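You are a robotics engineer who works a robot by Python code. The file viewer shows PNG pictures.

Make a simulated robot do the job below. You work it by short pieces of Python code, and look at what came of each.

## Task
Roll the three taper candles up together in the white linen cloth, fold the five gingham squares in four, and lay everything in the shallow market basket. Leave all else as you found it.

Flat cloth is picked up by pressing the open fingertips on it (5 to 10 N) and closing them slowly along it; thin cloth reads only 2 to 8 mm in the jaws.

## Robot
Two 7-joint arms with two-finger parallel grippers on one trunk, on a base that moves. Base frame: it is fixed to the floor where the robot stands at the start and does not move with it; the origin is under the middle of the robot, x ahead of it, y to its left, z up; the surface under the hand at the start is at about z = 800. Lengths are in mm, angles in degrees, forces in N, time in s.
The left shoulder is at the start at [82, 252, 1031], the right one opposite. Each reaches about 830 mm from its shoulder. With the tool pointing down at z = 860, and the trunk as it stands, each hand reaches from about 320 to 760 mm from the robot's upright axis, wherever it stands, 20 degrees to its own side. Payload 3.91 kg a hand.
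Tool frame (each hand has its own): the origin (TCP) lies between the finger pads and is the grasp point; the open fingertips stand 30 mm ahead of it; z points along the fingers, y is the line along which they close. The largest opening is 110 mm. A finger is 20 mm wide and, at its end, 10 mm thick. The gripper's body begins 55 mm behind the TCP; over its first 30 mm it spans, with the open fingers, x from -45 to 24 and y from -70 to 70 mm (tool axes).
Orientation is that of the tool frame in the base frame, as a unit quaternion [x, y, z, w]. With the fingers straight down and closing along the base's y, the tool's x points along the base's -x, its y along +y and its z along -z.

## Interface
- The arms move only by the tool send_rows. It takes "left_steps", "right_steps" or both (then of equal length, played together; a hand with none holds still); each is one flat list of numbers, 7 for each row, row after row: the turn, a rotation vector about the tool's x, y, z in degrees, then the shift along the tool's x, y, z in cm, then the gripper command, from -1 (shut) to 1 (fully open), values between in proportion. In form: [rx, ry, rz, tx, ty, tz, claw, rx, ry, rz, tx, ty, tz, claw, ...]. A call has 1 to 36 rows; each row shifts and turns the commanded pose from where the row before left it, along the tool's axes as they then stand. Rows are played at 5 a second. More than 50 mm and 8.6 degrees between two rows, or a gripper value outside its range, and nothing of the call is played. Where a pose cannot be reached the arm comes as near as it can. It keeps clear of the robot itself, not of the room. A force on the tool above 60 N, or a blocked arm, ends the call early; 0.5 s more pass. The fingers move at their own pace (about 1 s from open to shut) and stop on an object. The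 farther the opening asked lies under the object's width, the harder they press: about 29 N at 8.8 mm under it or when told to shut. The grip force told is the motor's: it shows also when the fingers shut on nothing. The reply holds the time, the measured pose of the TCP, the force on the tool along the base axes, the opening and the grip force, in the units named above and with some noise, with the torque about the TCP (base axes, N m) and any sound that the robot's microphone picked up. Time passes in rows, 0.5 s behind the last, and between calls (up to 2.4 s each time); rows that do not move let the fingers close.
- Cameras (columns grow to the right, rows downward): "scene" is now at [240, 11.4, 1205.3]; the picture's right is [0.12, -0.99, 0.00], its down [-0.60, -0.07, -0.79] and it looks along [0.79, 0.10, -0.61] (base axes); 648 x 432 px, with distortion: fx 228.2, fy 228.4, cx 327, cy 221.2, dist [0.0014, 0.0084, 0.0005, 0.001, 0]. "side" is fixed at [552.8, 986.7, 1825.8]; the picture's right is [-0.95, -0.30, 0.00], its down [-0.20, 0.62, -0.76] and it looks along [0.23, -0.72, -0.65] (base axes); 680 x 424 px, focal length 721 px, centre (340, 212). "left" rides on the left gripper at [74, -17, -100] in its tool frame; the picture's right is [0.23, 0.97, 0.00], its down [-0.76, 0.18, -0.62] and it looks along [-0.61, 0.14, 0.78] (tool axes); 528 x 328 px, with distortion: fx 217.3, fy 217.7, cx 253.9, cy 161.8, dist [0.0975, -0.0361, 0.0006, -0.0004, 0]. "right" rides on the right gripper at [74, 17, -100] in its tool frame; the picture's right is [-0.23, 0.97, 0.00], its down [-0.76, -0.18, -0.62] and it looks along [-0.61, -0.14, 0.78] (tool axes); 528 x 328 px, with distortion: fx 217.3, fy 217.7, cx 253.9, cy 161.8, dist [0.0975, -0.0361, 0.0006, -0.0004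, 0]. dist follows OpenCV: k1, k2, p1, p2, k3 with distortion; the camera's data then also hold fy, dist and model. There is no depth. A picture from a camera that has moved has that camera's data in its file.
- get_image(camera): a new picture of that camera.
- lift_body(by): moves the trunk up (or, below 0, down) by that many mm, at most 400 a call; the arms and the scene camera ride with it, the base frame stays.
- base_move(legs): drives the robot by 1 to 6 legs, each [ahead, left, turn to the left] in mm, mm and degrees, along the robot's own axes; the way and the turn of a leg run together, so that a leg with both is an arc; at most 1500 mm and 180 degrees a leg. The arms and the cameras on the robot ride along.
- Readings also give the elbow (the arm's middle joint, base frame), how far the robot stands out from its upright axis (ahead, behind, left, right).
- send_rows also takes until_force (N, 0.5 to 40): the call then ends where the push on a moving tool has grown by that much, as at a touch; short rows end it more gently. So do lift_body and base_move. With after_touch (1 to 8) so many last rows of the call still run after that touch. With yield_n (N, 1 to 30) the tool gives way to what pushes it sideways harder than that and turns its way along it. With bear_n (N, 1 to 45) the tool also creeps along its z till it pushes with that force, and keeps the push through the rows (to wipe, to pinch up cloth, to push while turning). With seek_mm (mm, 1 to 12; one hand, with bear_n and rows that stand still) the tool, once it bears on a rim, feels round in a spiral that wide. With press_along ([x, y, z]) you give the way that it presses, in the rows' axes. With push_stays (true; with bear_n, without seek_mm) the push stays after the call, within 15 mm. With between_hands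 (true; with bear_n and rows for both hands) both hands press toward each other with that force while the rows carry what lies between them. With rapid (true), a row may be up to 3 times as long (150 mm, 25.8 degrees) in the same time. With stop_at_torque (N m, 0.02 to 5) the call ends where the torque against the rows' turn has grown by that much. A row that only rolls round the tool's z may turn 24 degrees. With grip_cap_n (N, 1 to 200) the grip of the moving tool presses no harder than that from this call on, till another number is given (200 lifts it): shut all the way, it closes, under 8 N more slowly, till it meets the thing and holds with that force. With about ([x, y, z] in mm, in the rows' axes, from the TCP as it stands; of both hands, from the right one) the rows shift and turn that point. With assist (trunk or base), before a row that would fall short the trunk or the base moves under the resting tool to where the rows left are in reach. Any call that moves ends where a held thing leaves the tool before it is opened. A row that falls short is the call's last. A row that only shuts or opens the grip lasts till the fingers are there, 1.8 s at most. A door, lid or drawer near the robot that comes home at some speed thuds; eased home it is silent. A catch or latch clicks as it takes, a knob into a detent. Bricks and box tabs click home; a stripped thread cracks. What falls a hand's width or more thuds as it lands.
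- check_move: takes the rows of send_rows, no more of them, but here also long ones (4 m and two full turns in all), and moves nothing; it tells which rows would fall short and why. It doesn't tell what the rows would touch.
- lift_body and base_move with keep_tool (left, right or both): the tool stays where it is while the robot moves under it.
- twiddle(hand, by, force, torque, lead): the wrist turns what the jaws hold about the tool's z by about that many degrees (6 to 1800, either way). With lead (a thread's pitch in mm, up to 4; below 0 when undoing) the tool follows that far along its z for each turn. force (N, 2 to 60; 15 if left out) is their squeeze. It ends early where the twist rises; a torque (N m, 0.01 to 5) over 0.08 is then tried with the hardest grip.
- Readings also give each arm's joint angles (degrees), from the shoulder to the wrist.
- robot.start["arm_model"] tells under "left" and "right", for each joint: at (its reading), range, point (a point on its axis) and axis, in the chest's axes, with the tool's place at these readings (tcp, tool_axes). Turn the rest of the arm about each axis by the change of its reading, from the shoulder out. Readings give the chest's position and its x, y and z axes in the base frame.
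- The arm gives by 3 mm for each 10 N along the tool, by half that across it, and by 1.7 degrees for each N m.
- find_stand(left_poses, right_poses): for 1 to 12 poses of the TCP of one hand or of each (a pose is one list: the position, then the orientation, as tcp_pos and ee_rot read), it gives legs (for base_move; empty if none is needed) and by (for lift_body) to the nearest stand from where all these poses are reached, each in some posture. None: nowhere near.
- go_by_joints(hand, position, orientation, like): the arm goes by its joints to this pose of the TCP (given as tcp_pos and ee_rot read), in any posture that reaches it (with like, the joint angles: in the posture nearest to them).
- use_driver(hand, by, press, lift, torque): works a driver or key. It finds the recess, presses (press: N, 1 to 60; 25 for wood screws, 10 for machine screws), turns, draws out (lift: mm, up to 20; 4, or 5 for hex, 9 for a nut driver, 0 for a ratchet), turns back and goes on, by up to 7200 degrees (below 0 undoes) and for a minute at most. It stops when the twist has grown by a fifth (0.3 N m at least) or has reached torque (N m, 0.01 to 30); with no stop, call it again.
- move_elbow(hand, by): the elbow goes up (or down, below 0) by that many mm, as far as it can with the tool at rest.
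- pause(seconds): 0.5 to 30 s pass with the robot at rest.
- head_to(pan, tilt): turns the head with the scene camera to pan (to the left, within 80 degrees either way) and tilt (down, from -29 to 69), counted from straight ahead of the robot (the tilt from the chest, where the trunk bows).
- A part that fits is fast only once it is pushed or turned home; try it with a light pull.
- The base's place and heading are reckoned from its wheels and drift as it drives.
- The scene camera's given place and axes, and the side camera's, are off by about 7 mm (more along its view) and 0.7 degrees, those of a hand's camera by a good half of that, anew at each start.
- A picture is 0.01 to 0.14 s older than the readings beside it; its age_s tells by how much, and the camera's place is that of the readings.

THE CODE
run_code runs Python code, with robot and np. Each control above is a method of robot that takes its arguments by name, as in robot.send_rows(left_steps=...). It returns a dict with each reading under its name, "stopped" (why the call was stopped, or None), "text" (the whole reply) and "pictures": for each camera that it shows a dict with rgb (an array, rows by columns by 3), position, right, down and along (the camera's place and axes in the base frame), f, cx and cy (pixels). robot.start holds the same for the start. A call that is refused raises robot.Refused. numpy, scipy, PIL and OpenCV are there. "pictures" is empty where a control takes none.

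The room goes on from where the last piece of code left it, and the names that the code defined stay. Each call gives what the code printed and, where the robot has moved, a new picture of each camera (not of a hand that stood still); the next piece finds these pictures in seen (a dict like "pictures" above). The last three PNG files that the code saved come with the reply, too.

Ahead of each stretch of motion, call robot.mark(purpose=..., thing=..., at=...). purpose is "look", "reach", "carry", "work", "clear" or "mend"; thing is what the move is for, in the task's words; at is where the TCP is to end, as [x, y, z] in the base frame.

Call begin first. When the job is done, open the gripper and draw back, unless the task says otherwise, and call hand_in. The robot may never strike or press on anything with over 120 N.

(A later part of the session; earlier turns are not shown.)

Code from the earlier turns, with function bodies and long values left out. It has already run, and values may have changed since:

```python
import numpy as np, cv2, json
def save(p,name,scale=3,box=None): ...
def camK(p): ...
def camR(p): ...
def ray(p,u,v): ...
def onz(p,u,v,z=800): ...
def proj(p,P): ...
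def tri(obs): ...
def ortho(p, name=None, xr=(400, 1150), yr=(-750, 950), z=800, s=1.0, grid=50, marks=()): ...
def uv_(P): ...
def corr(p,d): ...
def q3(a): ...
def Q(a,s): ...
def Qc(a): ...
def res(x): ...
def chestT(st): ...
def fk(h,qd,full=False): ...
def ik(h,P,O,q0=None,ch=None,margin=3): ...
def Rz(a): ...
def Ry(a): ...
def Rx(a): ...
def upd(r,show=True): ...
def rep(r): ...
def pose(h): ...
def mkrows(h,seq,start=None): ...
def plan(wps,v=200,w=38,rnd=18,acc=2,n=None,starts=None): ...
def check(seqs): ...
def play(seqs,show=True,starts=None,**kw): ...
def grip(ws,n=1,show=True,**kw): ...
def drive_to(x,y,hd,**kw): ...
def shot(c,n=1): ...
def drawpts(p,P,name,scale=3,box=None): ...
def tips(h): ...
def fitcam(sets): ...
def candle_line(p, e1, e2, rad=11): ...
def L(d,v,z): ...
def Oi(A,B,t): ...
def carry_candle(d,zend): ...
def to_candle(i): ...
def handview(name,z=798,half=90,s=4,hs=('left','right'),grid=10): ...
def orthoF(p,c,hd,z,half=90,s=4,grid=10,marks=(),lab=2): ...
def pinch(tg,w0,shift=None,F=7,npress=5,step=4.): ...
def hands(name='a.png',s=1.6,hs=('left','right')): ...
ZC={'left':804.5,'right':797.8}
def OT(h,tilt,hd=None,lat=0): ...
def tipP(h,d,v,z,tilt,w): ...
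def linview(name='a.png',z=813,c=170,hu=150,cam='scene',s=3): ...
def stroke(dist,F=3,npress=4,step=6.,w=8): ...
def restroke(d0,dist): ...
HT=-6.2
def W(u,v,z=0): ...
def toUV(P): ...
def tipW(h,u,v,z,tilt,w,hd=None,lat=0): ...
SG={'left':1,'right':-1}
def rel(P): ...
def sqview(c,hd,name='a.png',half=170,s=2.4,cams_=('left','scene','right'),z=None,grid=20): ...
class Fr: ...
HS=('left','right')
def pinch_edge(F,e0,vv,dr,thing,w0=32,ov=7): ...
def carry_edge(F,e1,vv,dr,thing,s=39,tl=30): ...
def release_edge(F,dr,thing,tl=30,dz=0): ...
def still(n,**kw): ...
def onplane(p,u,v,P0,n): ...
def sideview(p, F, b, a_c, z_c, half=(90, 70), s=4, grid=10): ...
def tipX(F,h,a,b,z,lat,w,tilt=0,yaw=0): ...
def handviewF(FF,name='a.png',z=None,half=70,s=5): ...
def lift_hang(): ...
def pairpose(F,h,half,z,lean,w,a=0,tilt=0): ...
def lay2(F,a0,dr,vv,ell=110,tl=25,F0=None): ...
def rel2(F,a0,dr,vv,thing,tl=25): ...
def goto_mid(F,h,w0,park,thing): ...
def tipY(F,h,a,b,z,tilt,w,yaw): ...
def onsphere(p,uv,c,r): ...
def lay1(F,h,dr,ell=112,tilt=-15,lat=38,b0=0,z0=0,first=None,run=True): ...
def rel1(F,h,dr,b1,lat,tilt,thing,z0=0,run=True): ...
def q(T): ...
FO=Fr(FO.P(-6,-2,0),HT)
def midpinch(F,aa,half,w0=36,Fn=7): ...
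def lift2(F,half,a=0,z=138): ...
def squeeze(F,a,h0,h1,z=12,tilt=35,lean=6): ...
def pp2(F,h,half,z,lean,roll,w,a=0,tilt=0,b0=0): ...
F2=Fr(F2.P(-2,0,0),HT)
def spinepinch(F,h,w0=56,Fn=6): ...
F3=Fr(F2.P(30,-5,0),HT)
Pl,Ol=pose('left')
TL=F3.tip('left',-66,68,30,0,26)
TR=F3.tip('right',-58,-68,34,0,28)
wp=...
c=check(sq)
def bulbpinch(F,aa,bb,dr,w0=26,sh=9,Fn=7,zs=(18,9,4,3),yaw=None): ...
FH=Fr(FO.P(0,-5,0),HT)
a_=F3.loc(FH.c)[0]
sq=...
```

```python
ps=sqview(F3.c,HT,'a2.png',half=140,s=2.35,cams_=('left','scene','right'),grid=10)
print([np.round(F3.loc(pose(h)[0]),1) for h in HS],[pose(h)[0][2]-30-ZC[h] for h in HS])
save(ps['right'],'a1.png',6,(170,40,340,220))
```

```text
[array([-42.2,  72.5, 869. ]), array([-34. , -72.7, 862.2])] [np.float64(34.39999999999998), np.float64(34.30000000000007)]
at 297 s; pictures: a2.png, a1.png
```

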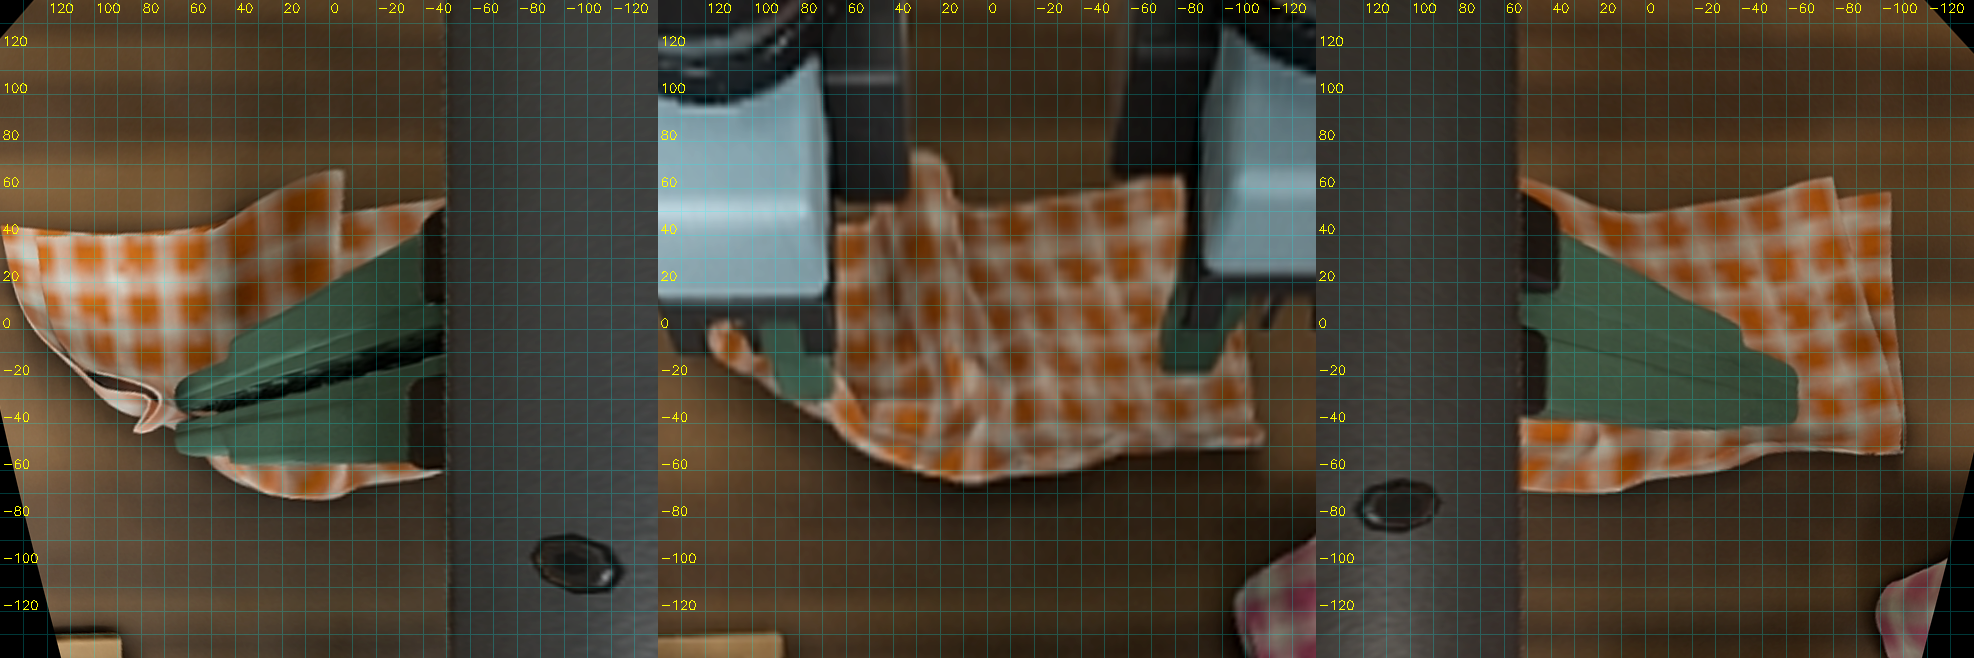

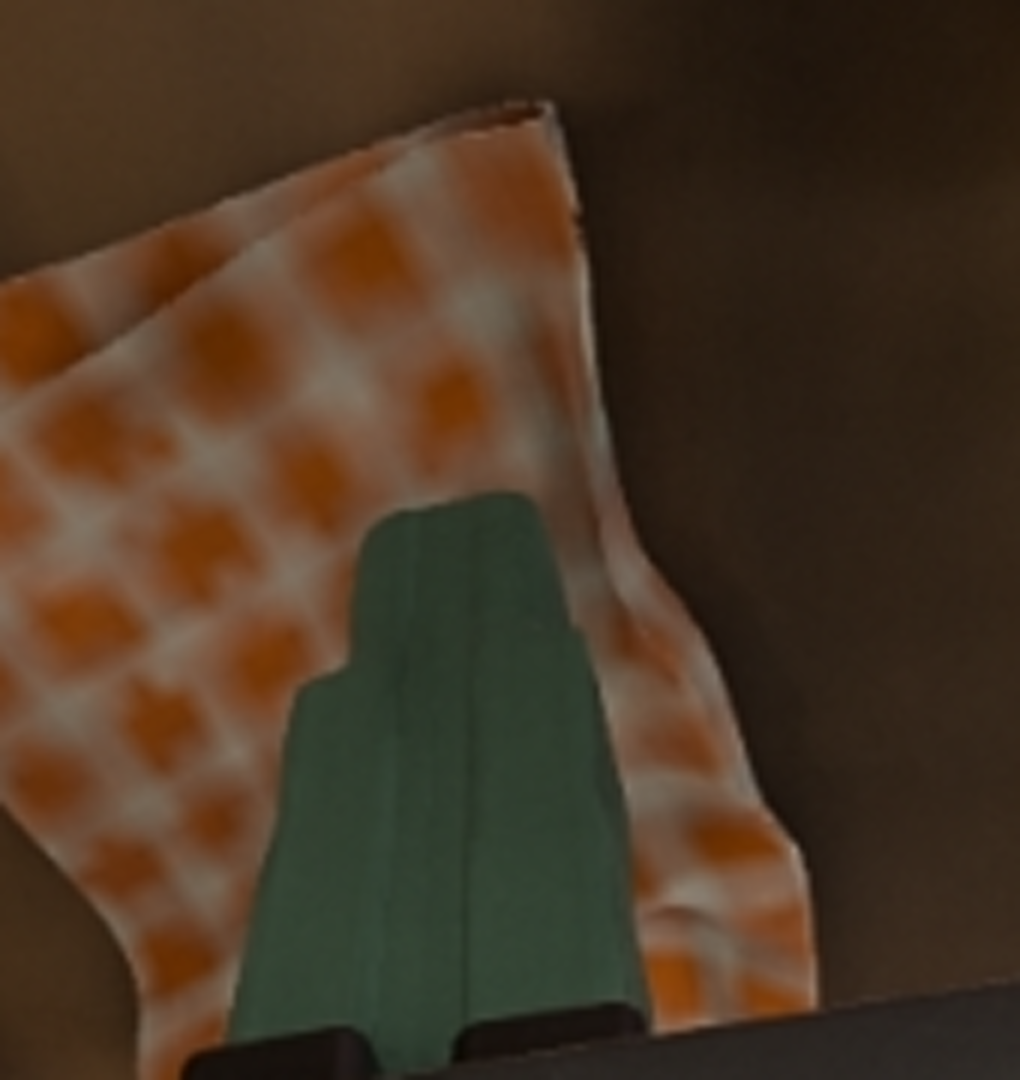

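```python
robot.mark(purpose='mend',thing='orange gingham square',at=list(F3.tip('right',-38,-72,3,0,34)[0]))
play({'right':[F3.tip('right',-36,-72,z,0,w) for z,w in ((32,20),(28,34),(22,34))]},show=False)
r=bulbpinch(F3,{'right':-38.5},{'right':-72},1,w0=34,sh=10,zs=(14,7,3))
hands('a1.png',1.8)
```

```text
t=301.7 stop=None
  l [799.5, -264.8, 869.1] w=2.9 gf=3.2 F=[-0.4, -0.5, -0.1] T=[0.07, -0.05, 0.0]
  r [797.0, -409.6, 827.2] w=3.0 gf=5.5 F=[-1.6, 0.1, 6.7] T=[-0.07, 0.01, -0.01]
  left_mean force: [-0.45, -0.5, -0.25]
  right_mean force: [-1.78, 0.11, 6.89]
  right joints allow a turn about the tool's z of: [180.0, -160.0]
at 302 s; pictures: scene, right, side, a1.png
```

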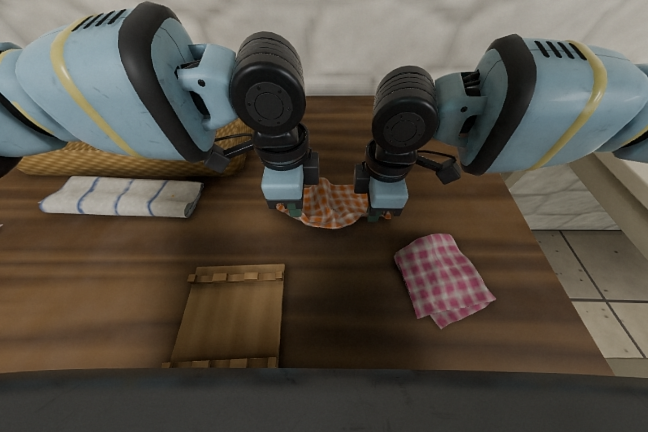

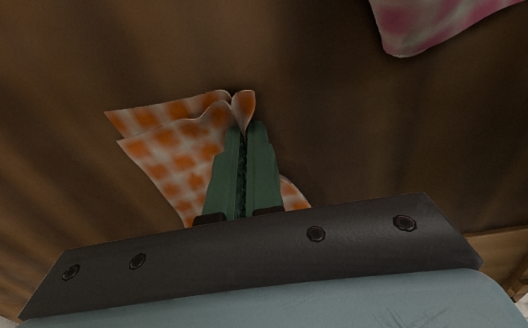

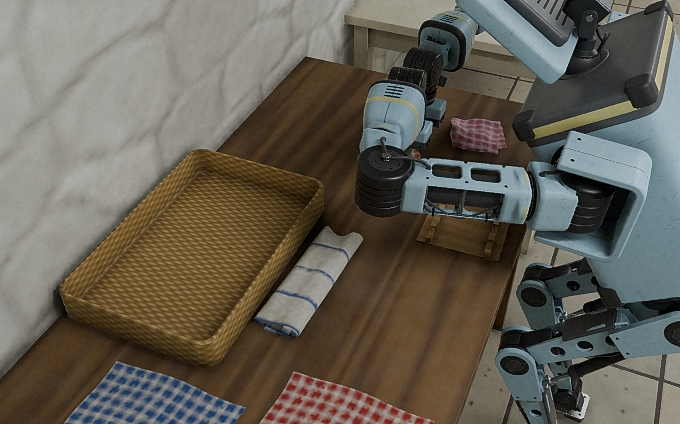

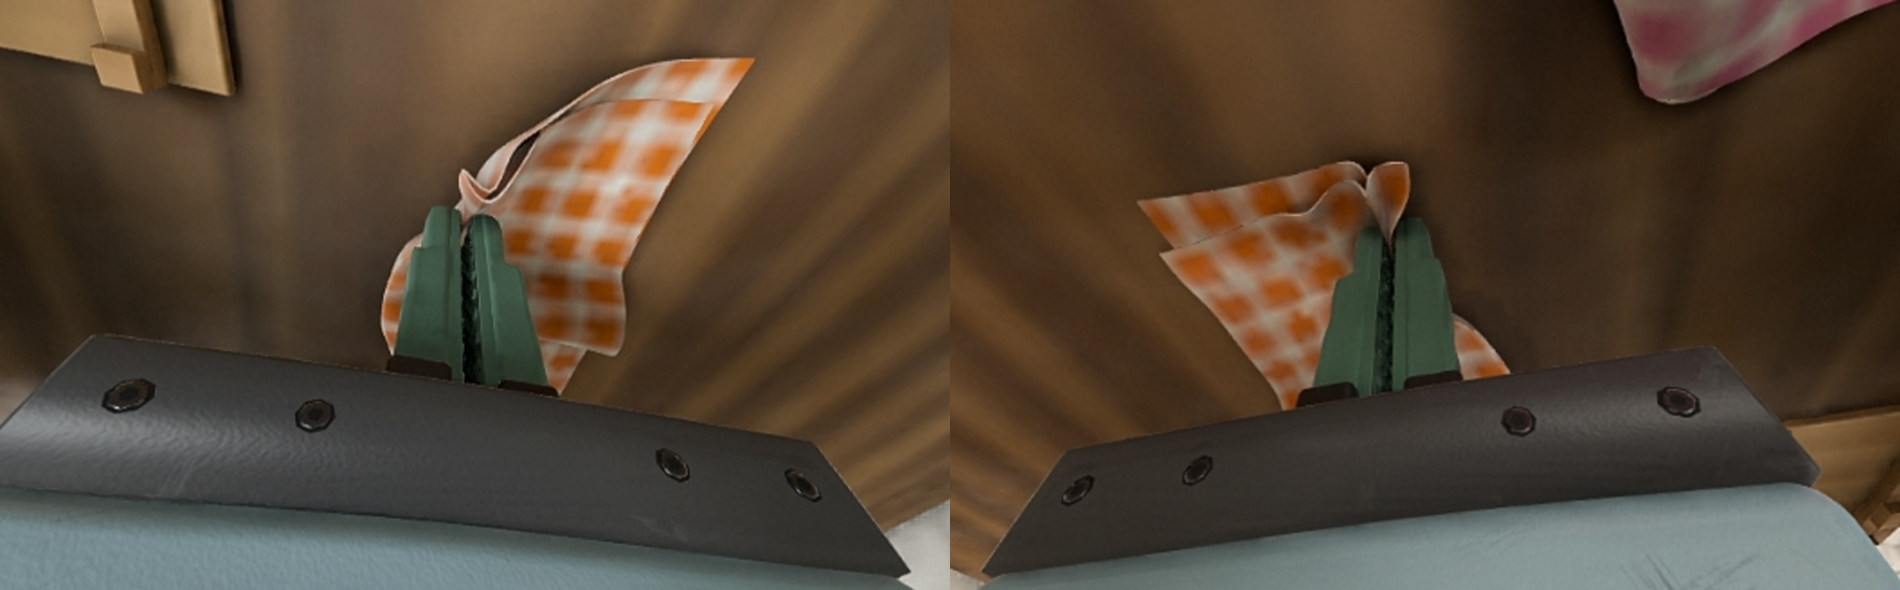

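```python
sq=plan({'left':[F3.tip('left',-38,73,40,0,0),F3.tip('left',-5,77,90,0,0),F3.tip('left',60,80,150,0,0)],
         'right':[F3.tip('right',-31,-73,28,0,0),F3.tip('right',-5,-77,90,0,0),F3.tip('right',60,-80,150,0,0)]},v=[50,100,100]); print(check(sq))
for h in HS: sq[h]+=[sq[h][-1]]*2
r=play(sq)
hands('a1.png',1.8)
save(shot('scene',3),'a2.png',5,(230,60,430,220))
```

```text
every row is in reach
t=304.7 stop=None
  l [902.7, -268.6, 984.0] w=2.9 gf=3.1 F=[-0.6, -0.4, -0.2] T=[0.03, -0.07, -0.01]
  r [885.1, -428.6, 974.8] w=2.9 gf=4.9 F=[0.0, 0.2, 0.0] T=[0.0, 0.0, -0.01]
  left_mean force: [-0.59, -0.64, 0.0]
  right_mean force: [-0.02, 0.39, 0.11]
  left joints allow a turn about the tool's z of: [140.0, -200.0]
  right joints allow a turn about the tool's z of: [220.0, -140.0]
at 305 s; pictures: scene, right, left, side, a1.png, a2.png
```

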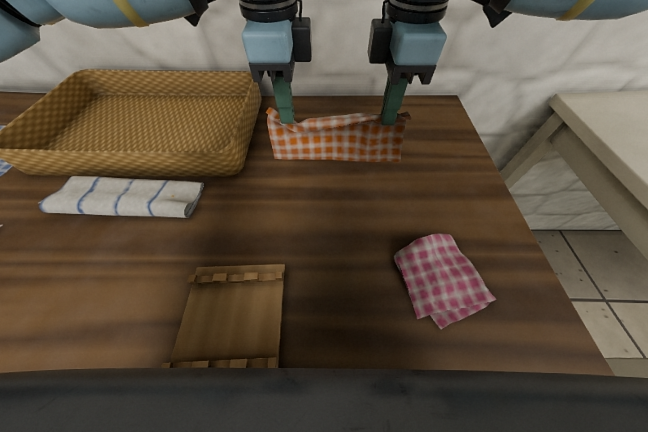

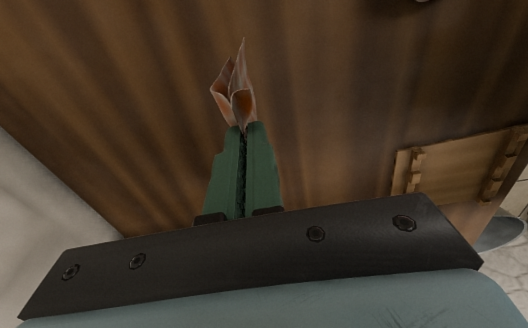

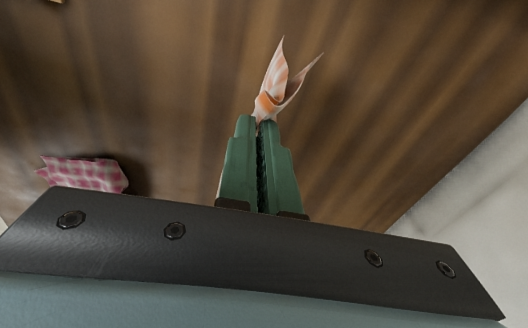

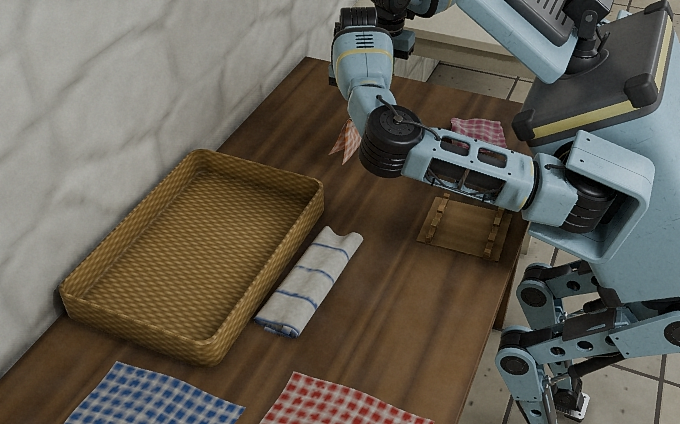

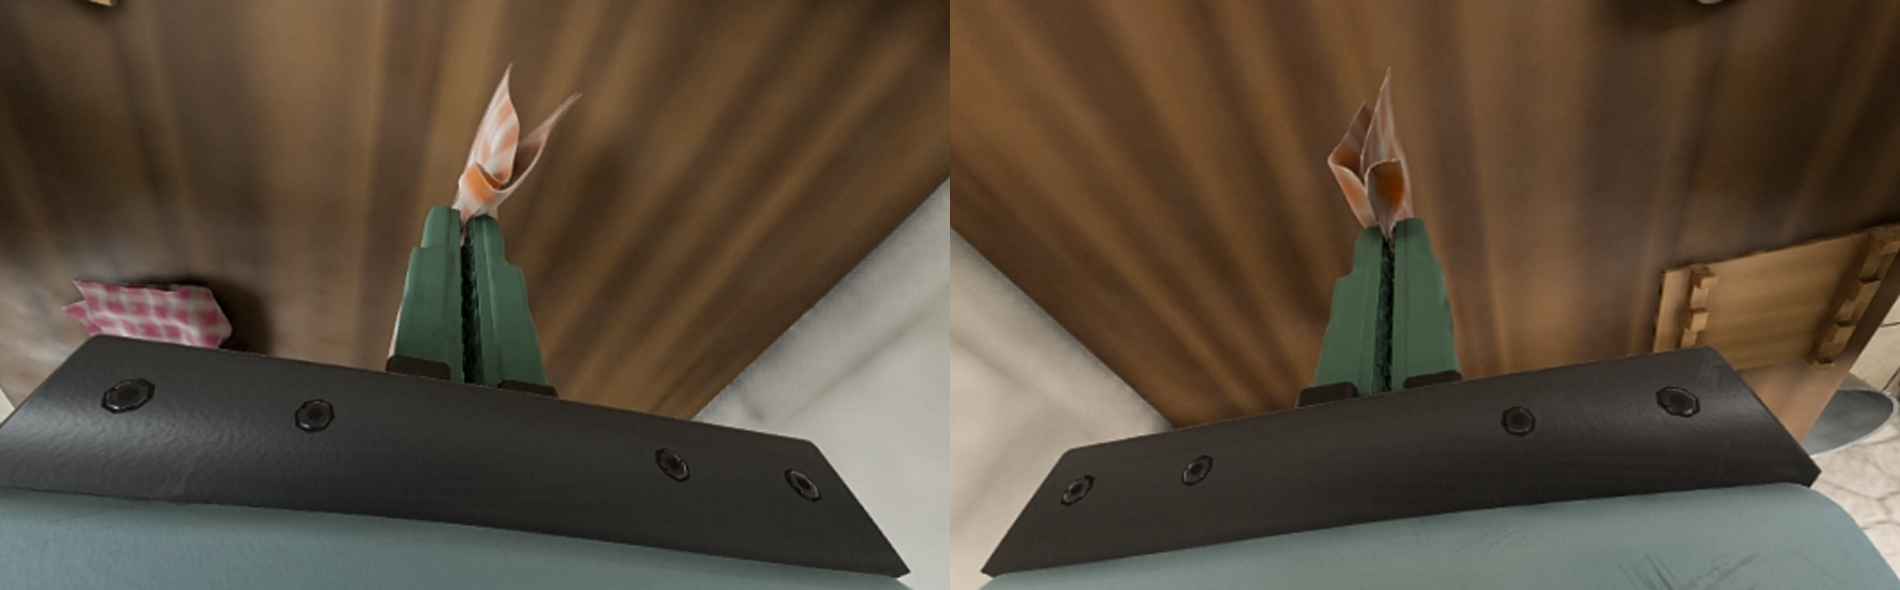

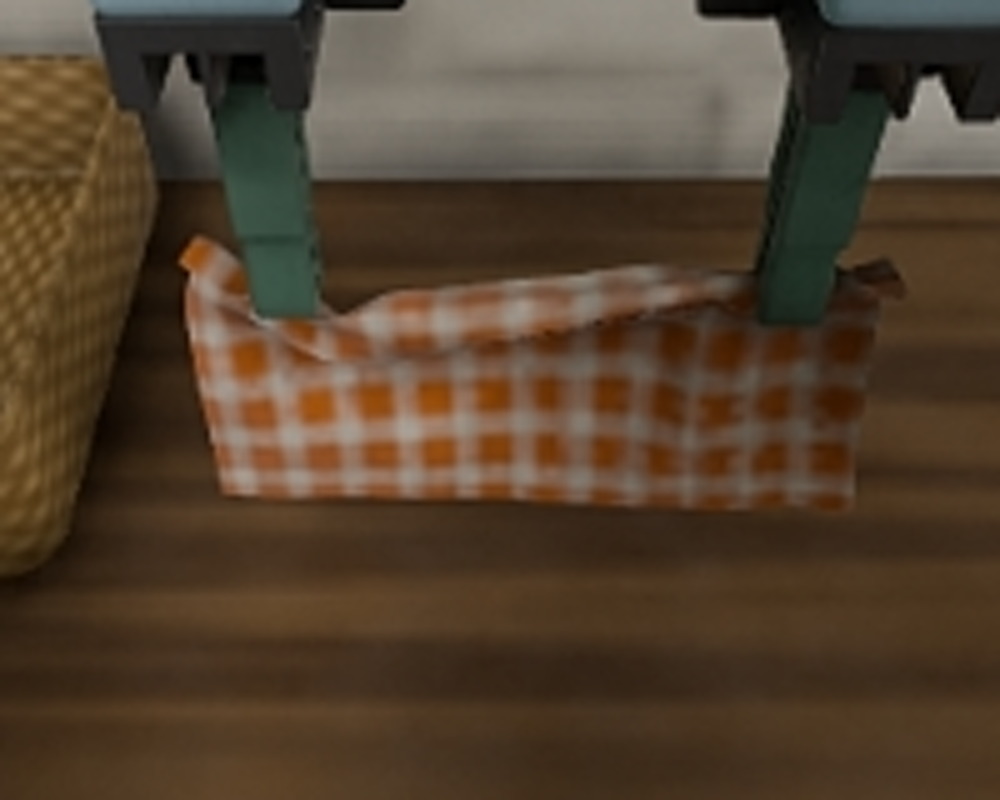

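```python
robot.mark(purpose='work',thing='orange gingham square',at=list(pp2(F3,'right',50,140,8,25,0,a=60)[0]))
sq=plan({h:[pp2(F3,h,77,148,2,16,0,a=60),pp2(F3,h,58,142,8,28,0,a=60)] for h in HS},v=[40,40],w=30); print(check(sq))
r=play(sq)
hands('a1.png',1.8)
save(shot('scene',3),'a2.png',5,(230,60,430,220))
```

```text
every row is in reach
t=307.1 stop=None
  l [900.9, -286.2, 976.6] w=2.9 gf=2.7 F=[-0.9, 0.0, -0.2] T=[0.01, -0.12, 0.02]
  r [887.6, -410.1, 969.3] w=2.9 gf=5.0 F=[-0.2, 0.3, -0.1] T=[-0.04, -0.01, 0.0]
  left joints allow a turn about the tool's z of: [170.0, -190.0]
  right joints allow a turn about the tool's z of: [190.0, -170.0]
at 308 s; pictures: scene, right, left, side, a1.png, a2.png
```

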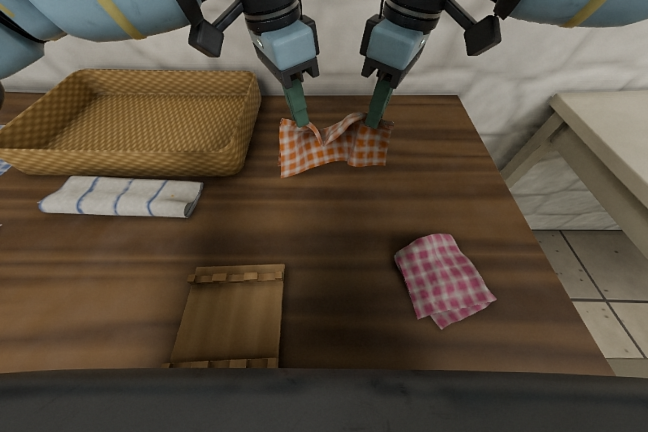

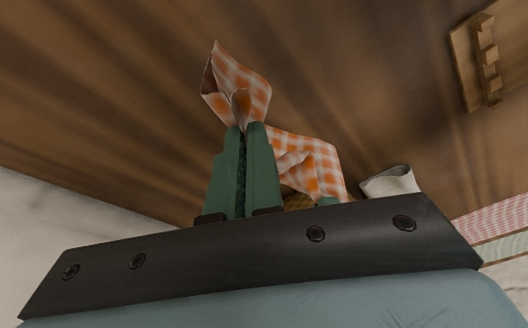

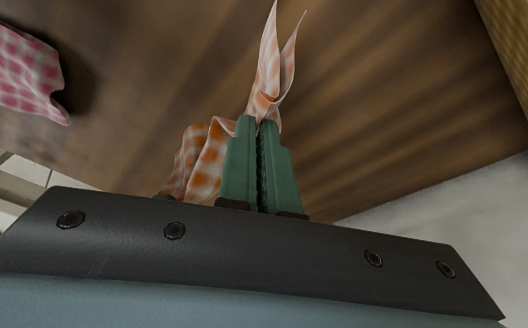

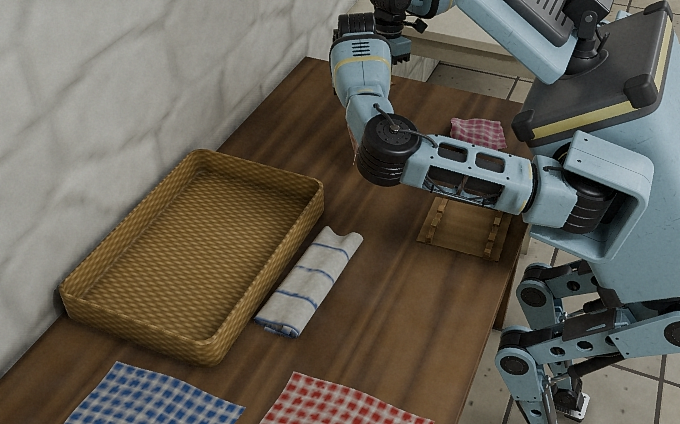

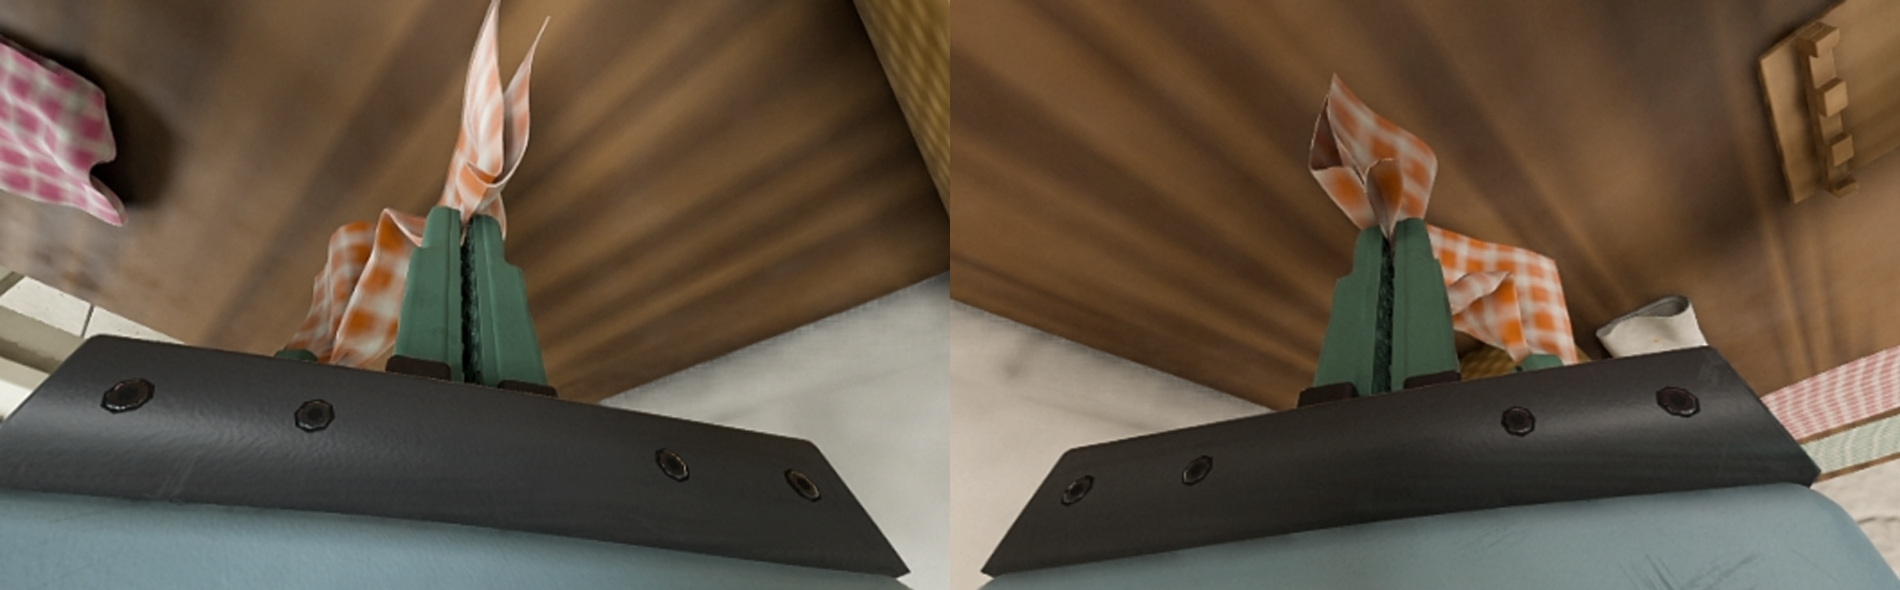

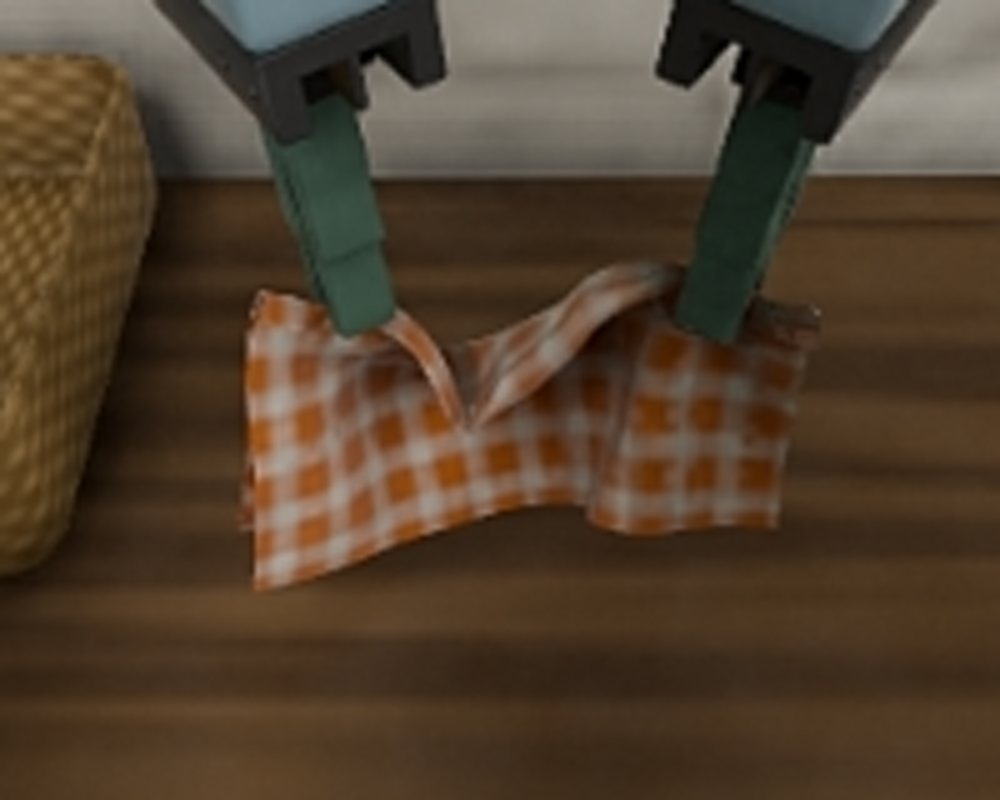

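```python
def laypleat(F,a0,half,ell=110,tl=25,roll=(28,15),lean=10,first=None,b0=0):
    k=ell/110
    pts=[(9,ell+8,0),(36*k,ell-18,.12),(76*k,55*k,.48),(110*k,25,.85),(128*k,11,1)]
    wp={h:([f(h) for f in first] if first else [])+[pp2(F,h,half,z,lean,roll[0]+(roll[1]-roll[0])*t,0,a=a0-a,tilt=t*tl,b0=b0) for a,z,t in pts] for h in HS}
    sq=plan(wp,v=[70]*len(first or [])+[80,90,90,80,60]); c=check(sq)
    if 'every row' not in c: print(c); return None
    return play(sq)
r=laypleat(F3,100,47,ell=100,first=[lambda h:pp2(F3,h,47,132,10,28,0,a=100)])
hands('a1.png',1.8)
ps=sqview(F3.P(30,0,0),HT,'a2.png',half=140,s=2.35,cams_=('left','scene','right'),grid=10)
```

```text
t=311.2 stop=None
  l [810.7, -286.9, 842.2] w=2.9 gf=3.2 F=[-0.3, 0.1, -0.1] T=[-0.03, -0.03, 0.0]
  r [800.4, -390.7, 835.5] w=2.9 gf=4.4 F=[0.2, 0.3, 0.4] T=[-0.02, 0.05, -0.02]
  left joints allow a turn about the tool's z of: [210.0, -180.0]
  right joints allow a turn about the tool's z of: [180.0, -220.0]
at 311 s; pictures: scene, right, left, side, a1.png, a2.png
```

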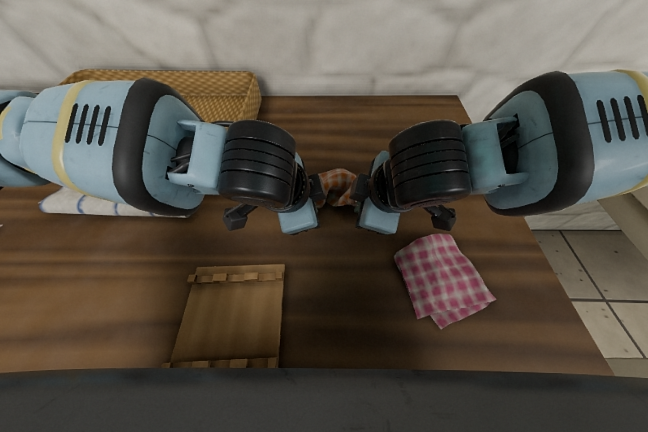

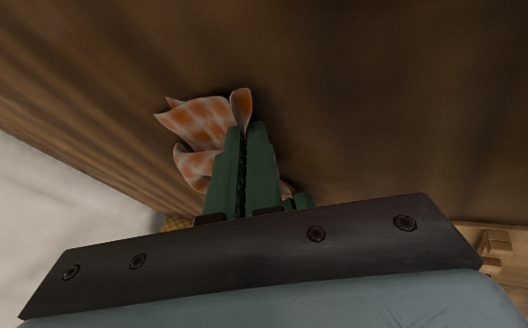

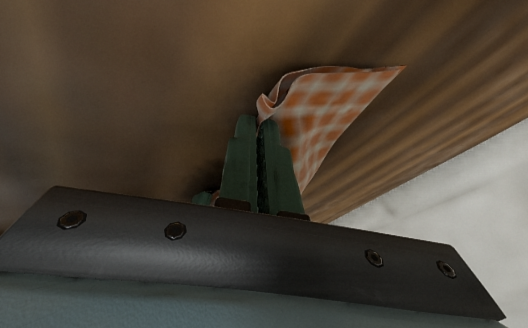

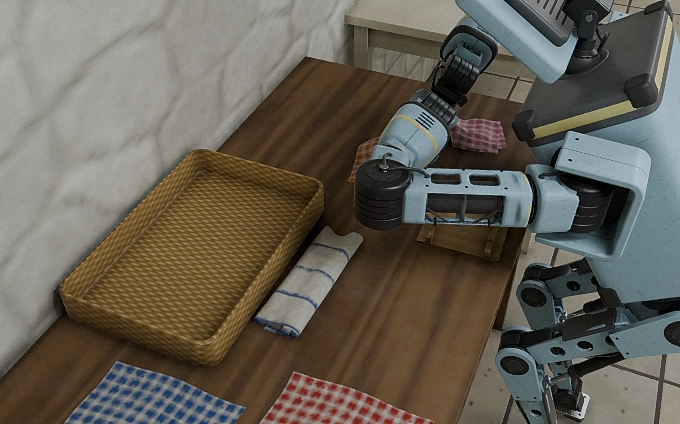

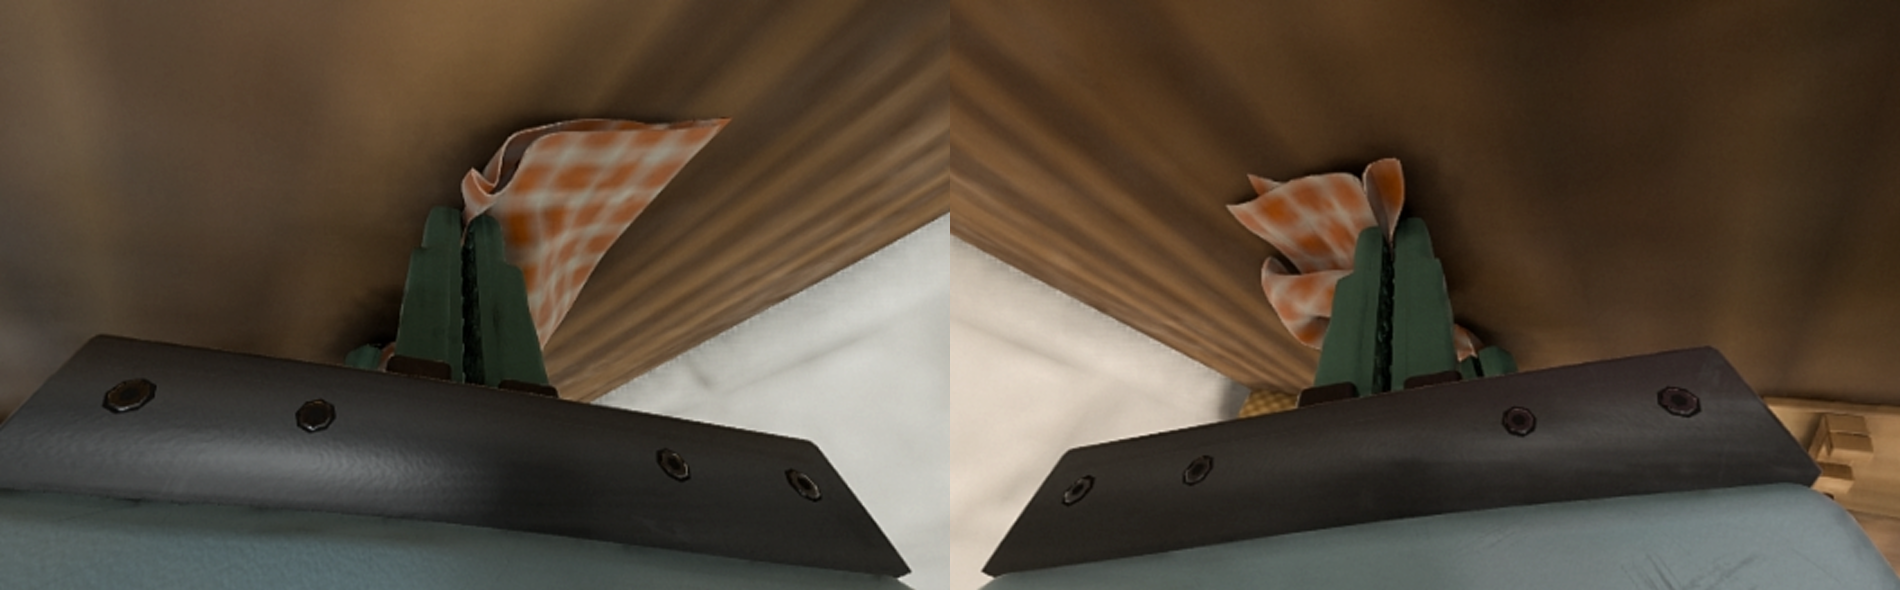

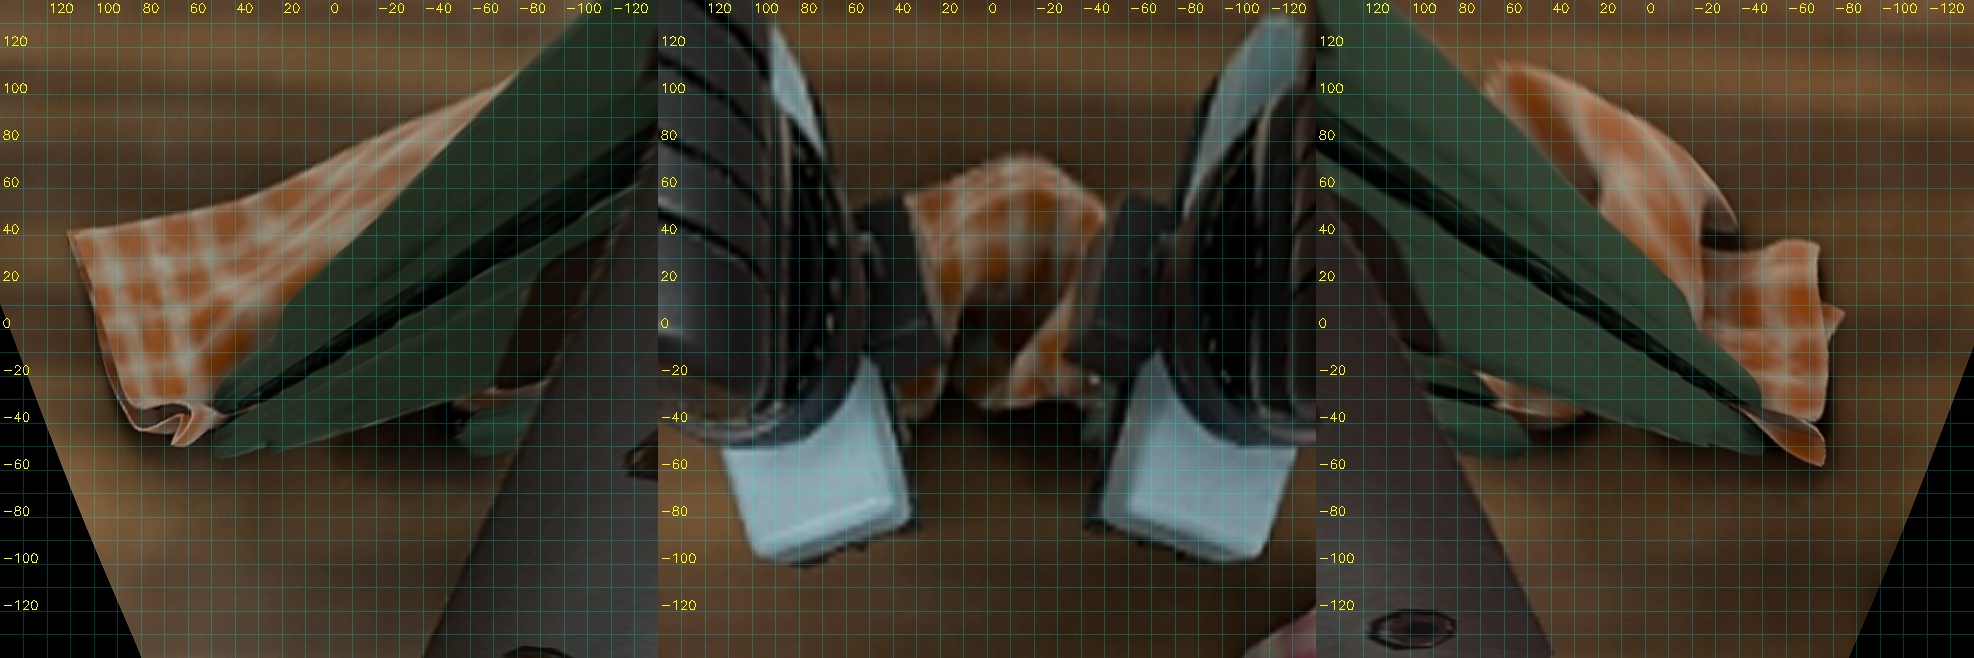

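```python
robot.mark(purpose='mend',thing='orange gingham square',at=list(F3.tip('right',85,-81,12,-20,0)[0]))
sq=plan({h:[pp2(F3,h,58,40,6,10,0,a=-10,tilt=18),pp2(F3,h,78,100,0,0,0,a=-10,tilt=5),pp2(F3,h,81,135,0,0,0,a=-32)] for h in HS},v=[80,90,70]); print(check(sq))
for h in HS: sq[h]+=[sq[h][-1]]*2
r=play(sq)
hands('a1.png',1.8)
save(shot('scene',3),'a2.png',5,(230,100,430,260))
```

```text
every row is in reach
t=313.6 stop=None
  l [810.3, -257.7, 969.2] w=2.9 gf=2.8 F=[-0.7, -0.9, -0.1] T=[0.06, -0.07, 0.0]
  r [792.6, -419.3, 963.1] w=2.9 gf=4.7 F=[0.4, 0.4, 0.0] T=[0.0, 0.05, 0.0]
  left_mean force: [-0.79, -0.58, -0.21]
  right_mean force: [0.27, 0.31, 0.06]
  left joints allow a turn about the tool's z of: [160.0, -190.0]
  right joints allow a turn about the tool's z of: [190.0, -160.0]
at 315 s; pictures: scene, right, left, side, a1.png, a2.png
```

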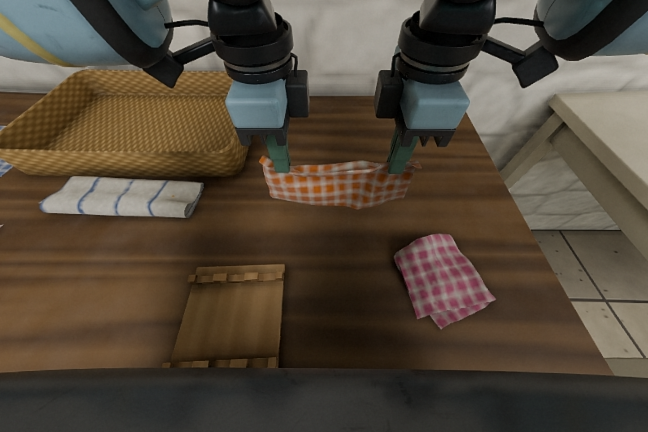

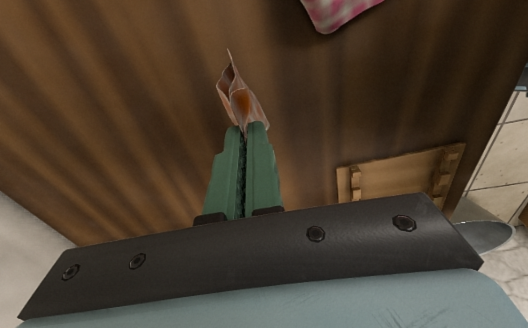

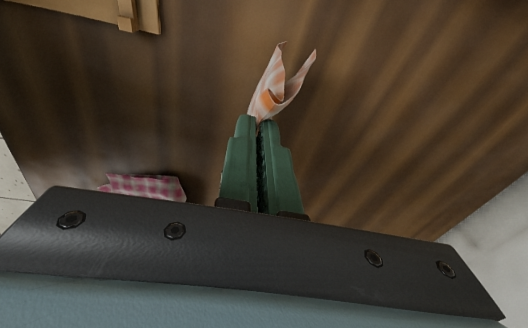

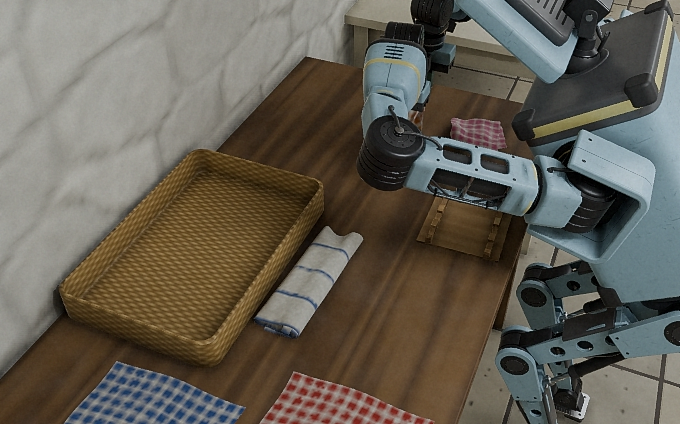

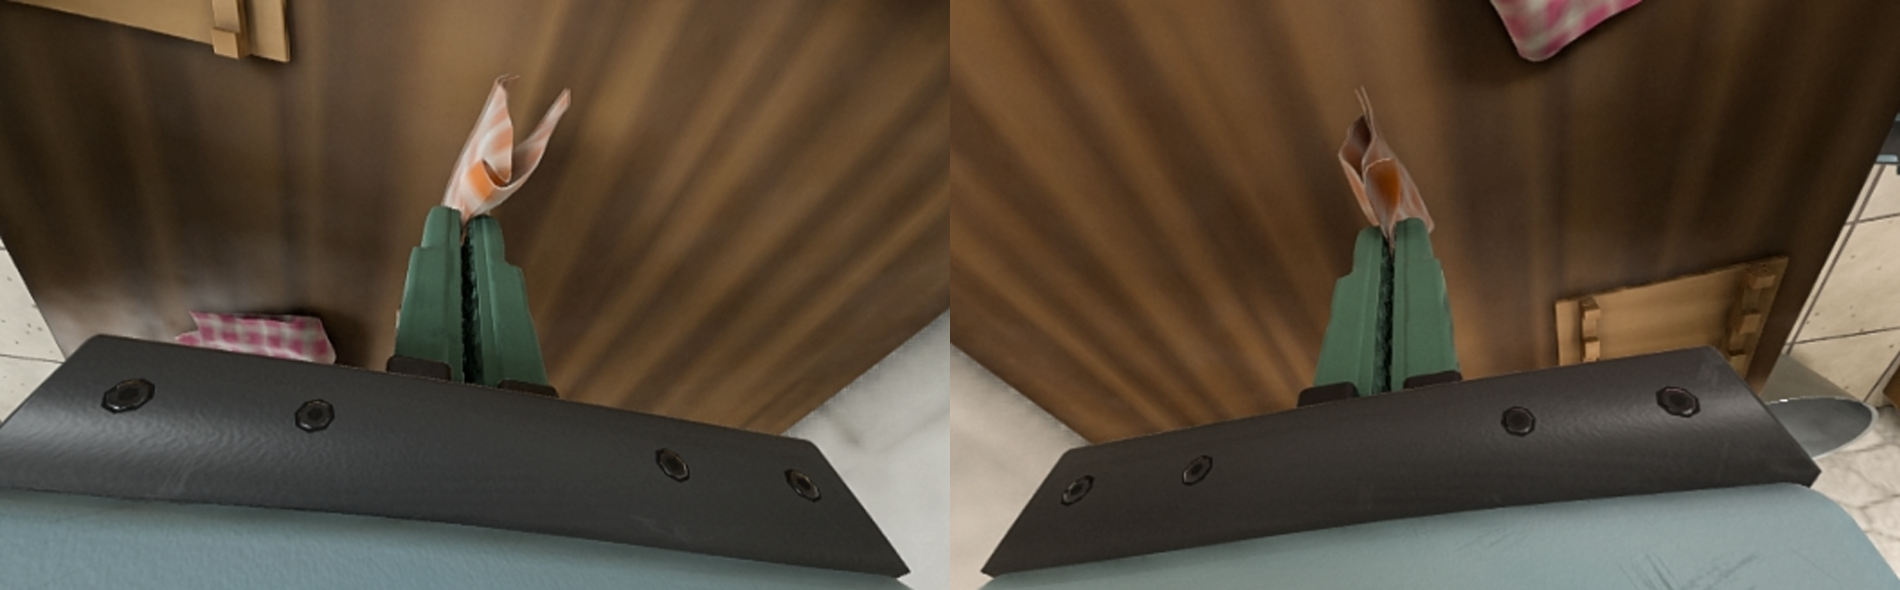

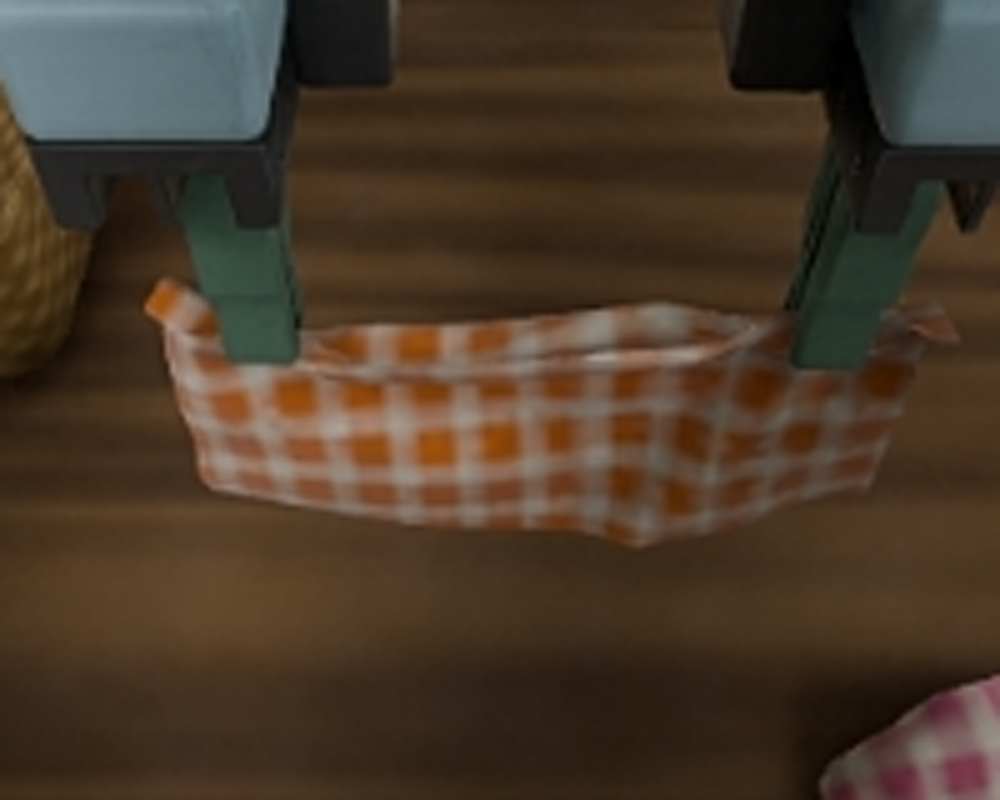

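```python
vv={'left':81,'right':-81}
r=lay2(F3,-32,1,vv,ell=104,tl=20)
if r:
    rel2(F3,-32,1,vv,'orange gingham square',tl=20)
    hands('a1.png',1.8)
    ps=sqview(F3.P(45,0,0),HT,'a2.png',half=140,s=2.35,cams_=('left','scene','right'),grid=10)
```

```text
t=319.2 stop=None
  l [948.0, -271.9, 892.1] w=31.8 gf=0.0 F=[-0.2, -0.4, -0.1] T=[0.06, -0.03, -0.01]
  r [929.8, -433.4, 885.3] w=32.0 gf=0.1 F=[-0.1, 0.3, 0.1] T=[-0.04, -0.02, 0.01]
  left joints allow a turn about the tool's z of: [130.0, -230.0]
  right joints allow a turn about the tool's z of: [220.0, -130.0]
at 319 s; pictures: scene, right, left, side, a1.png, a2.png
```

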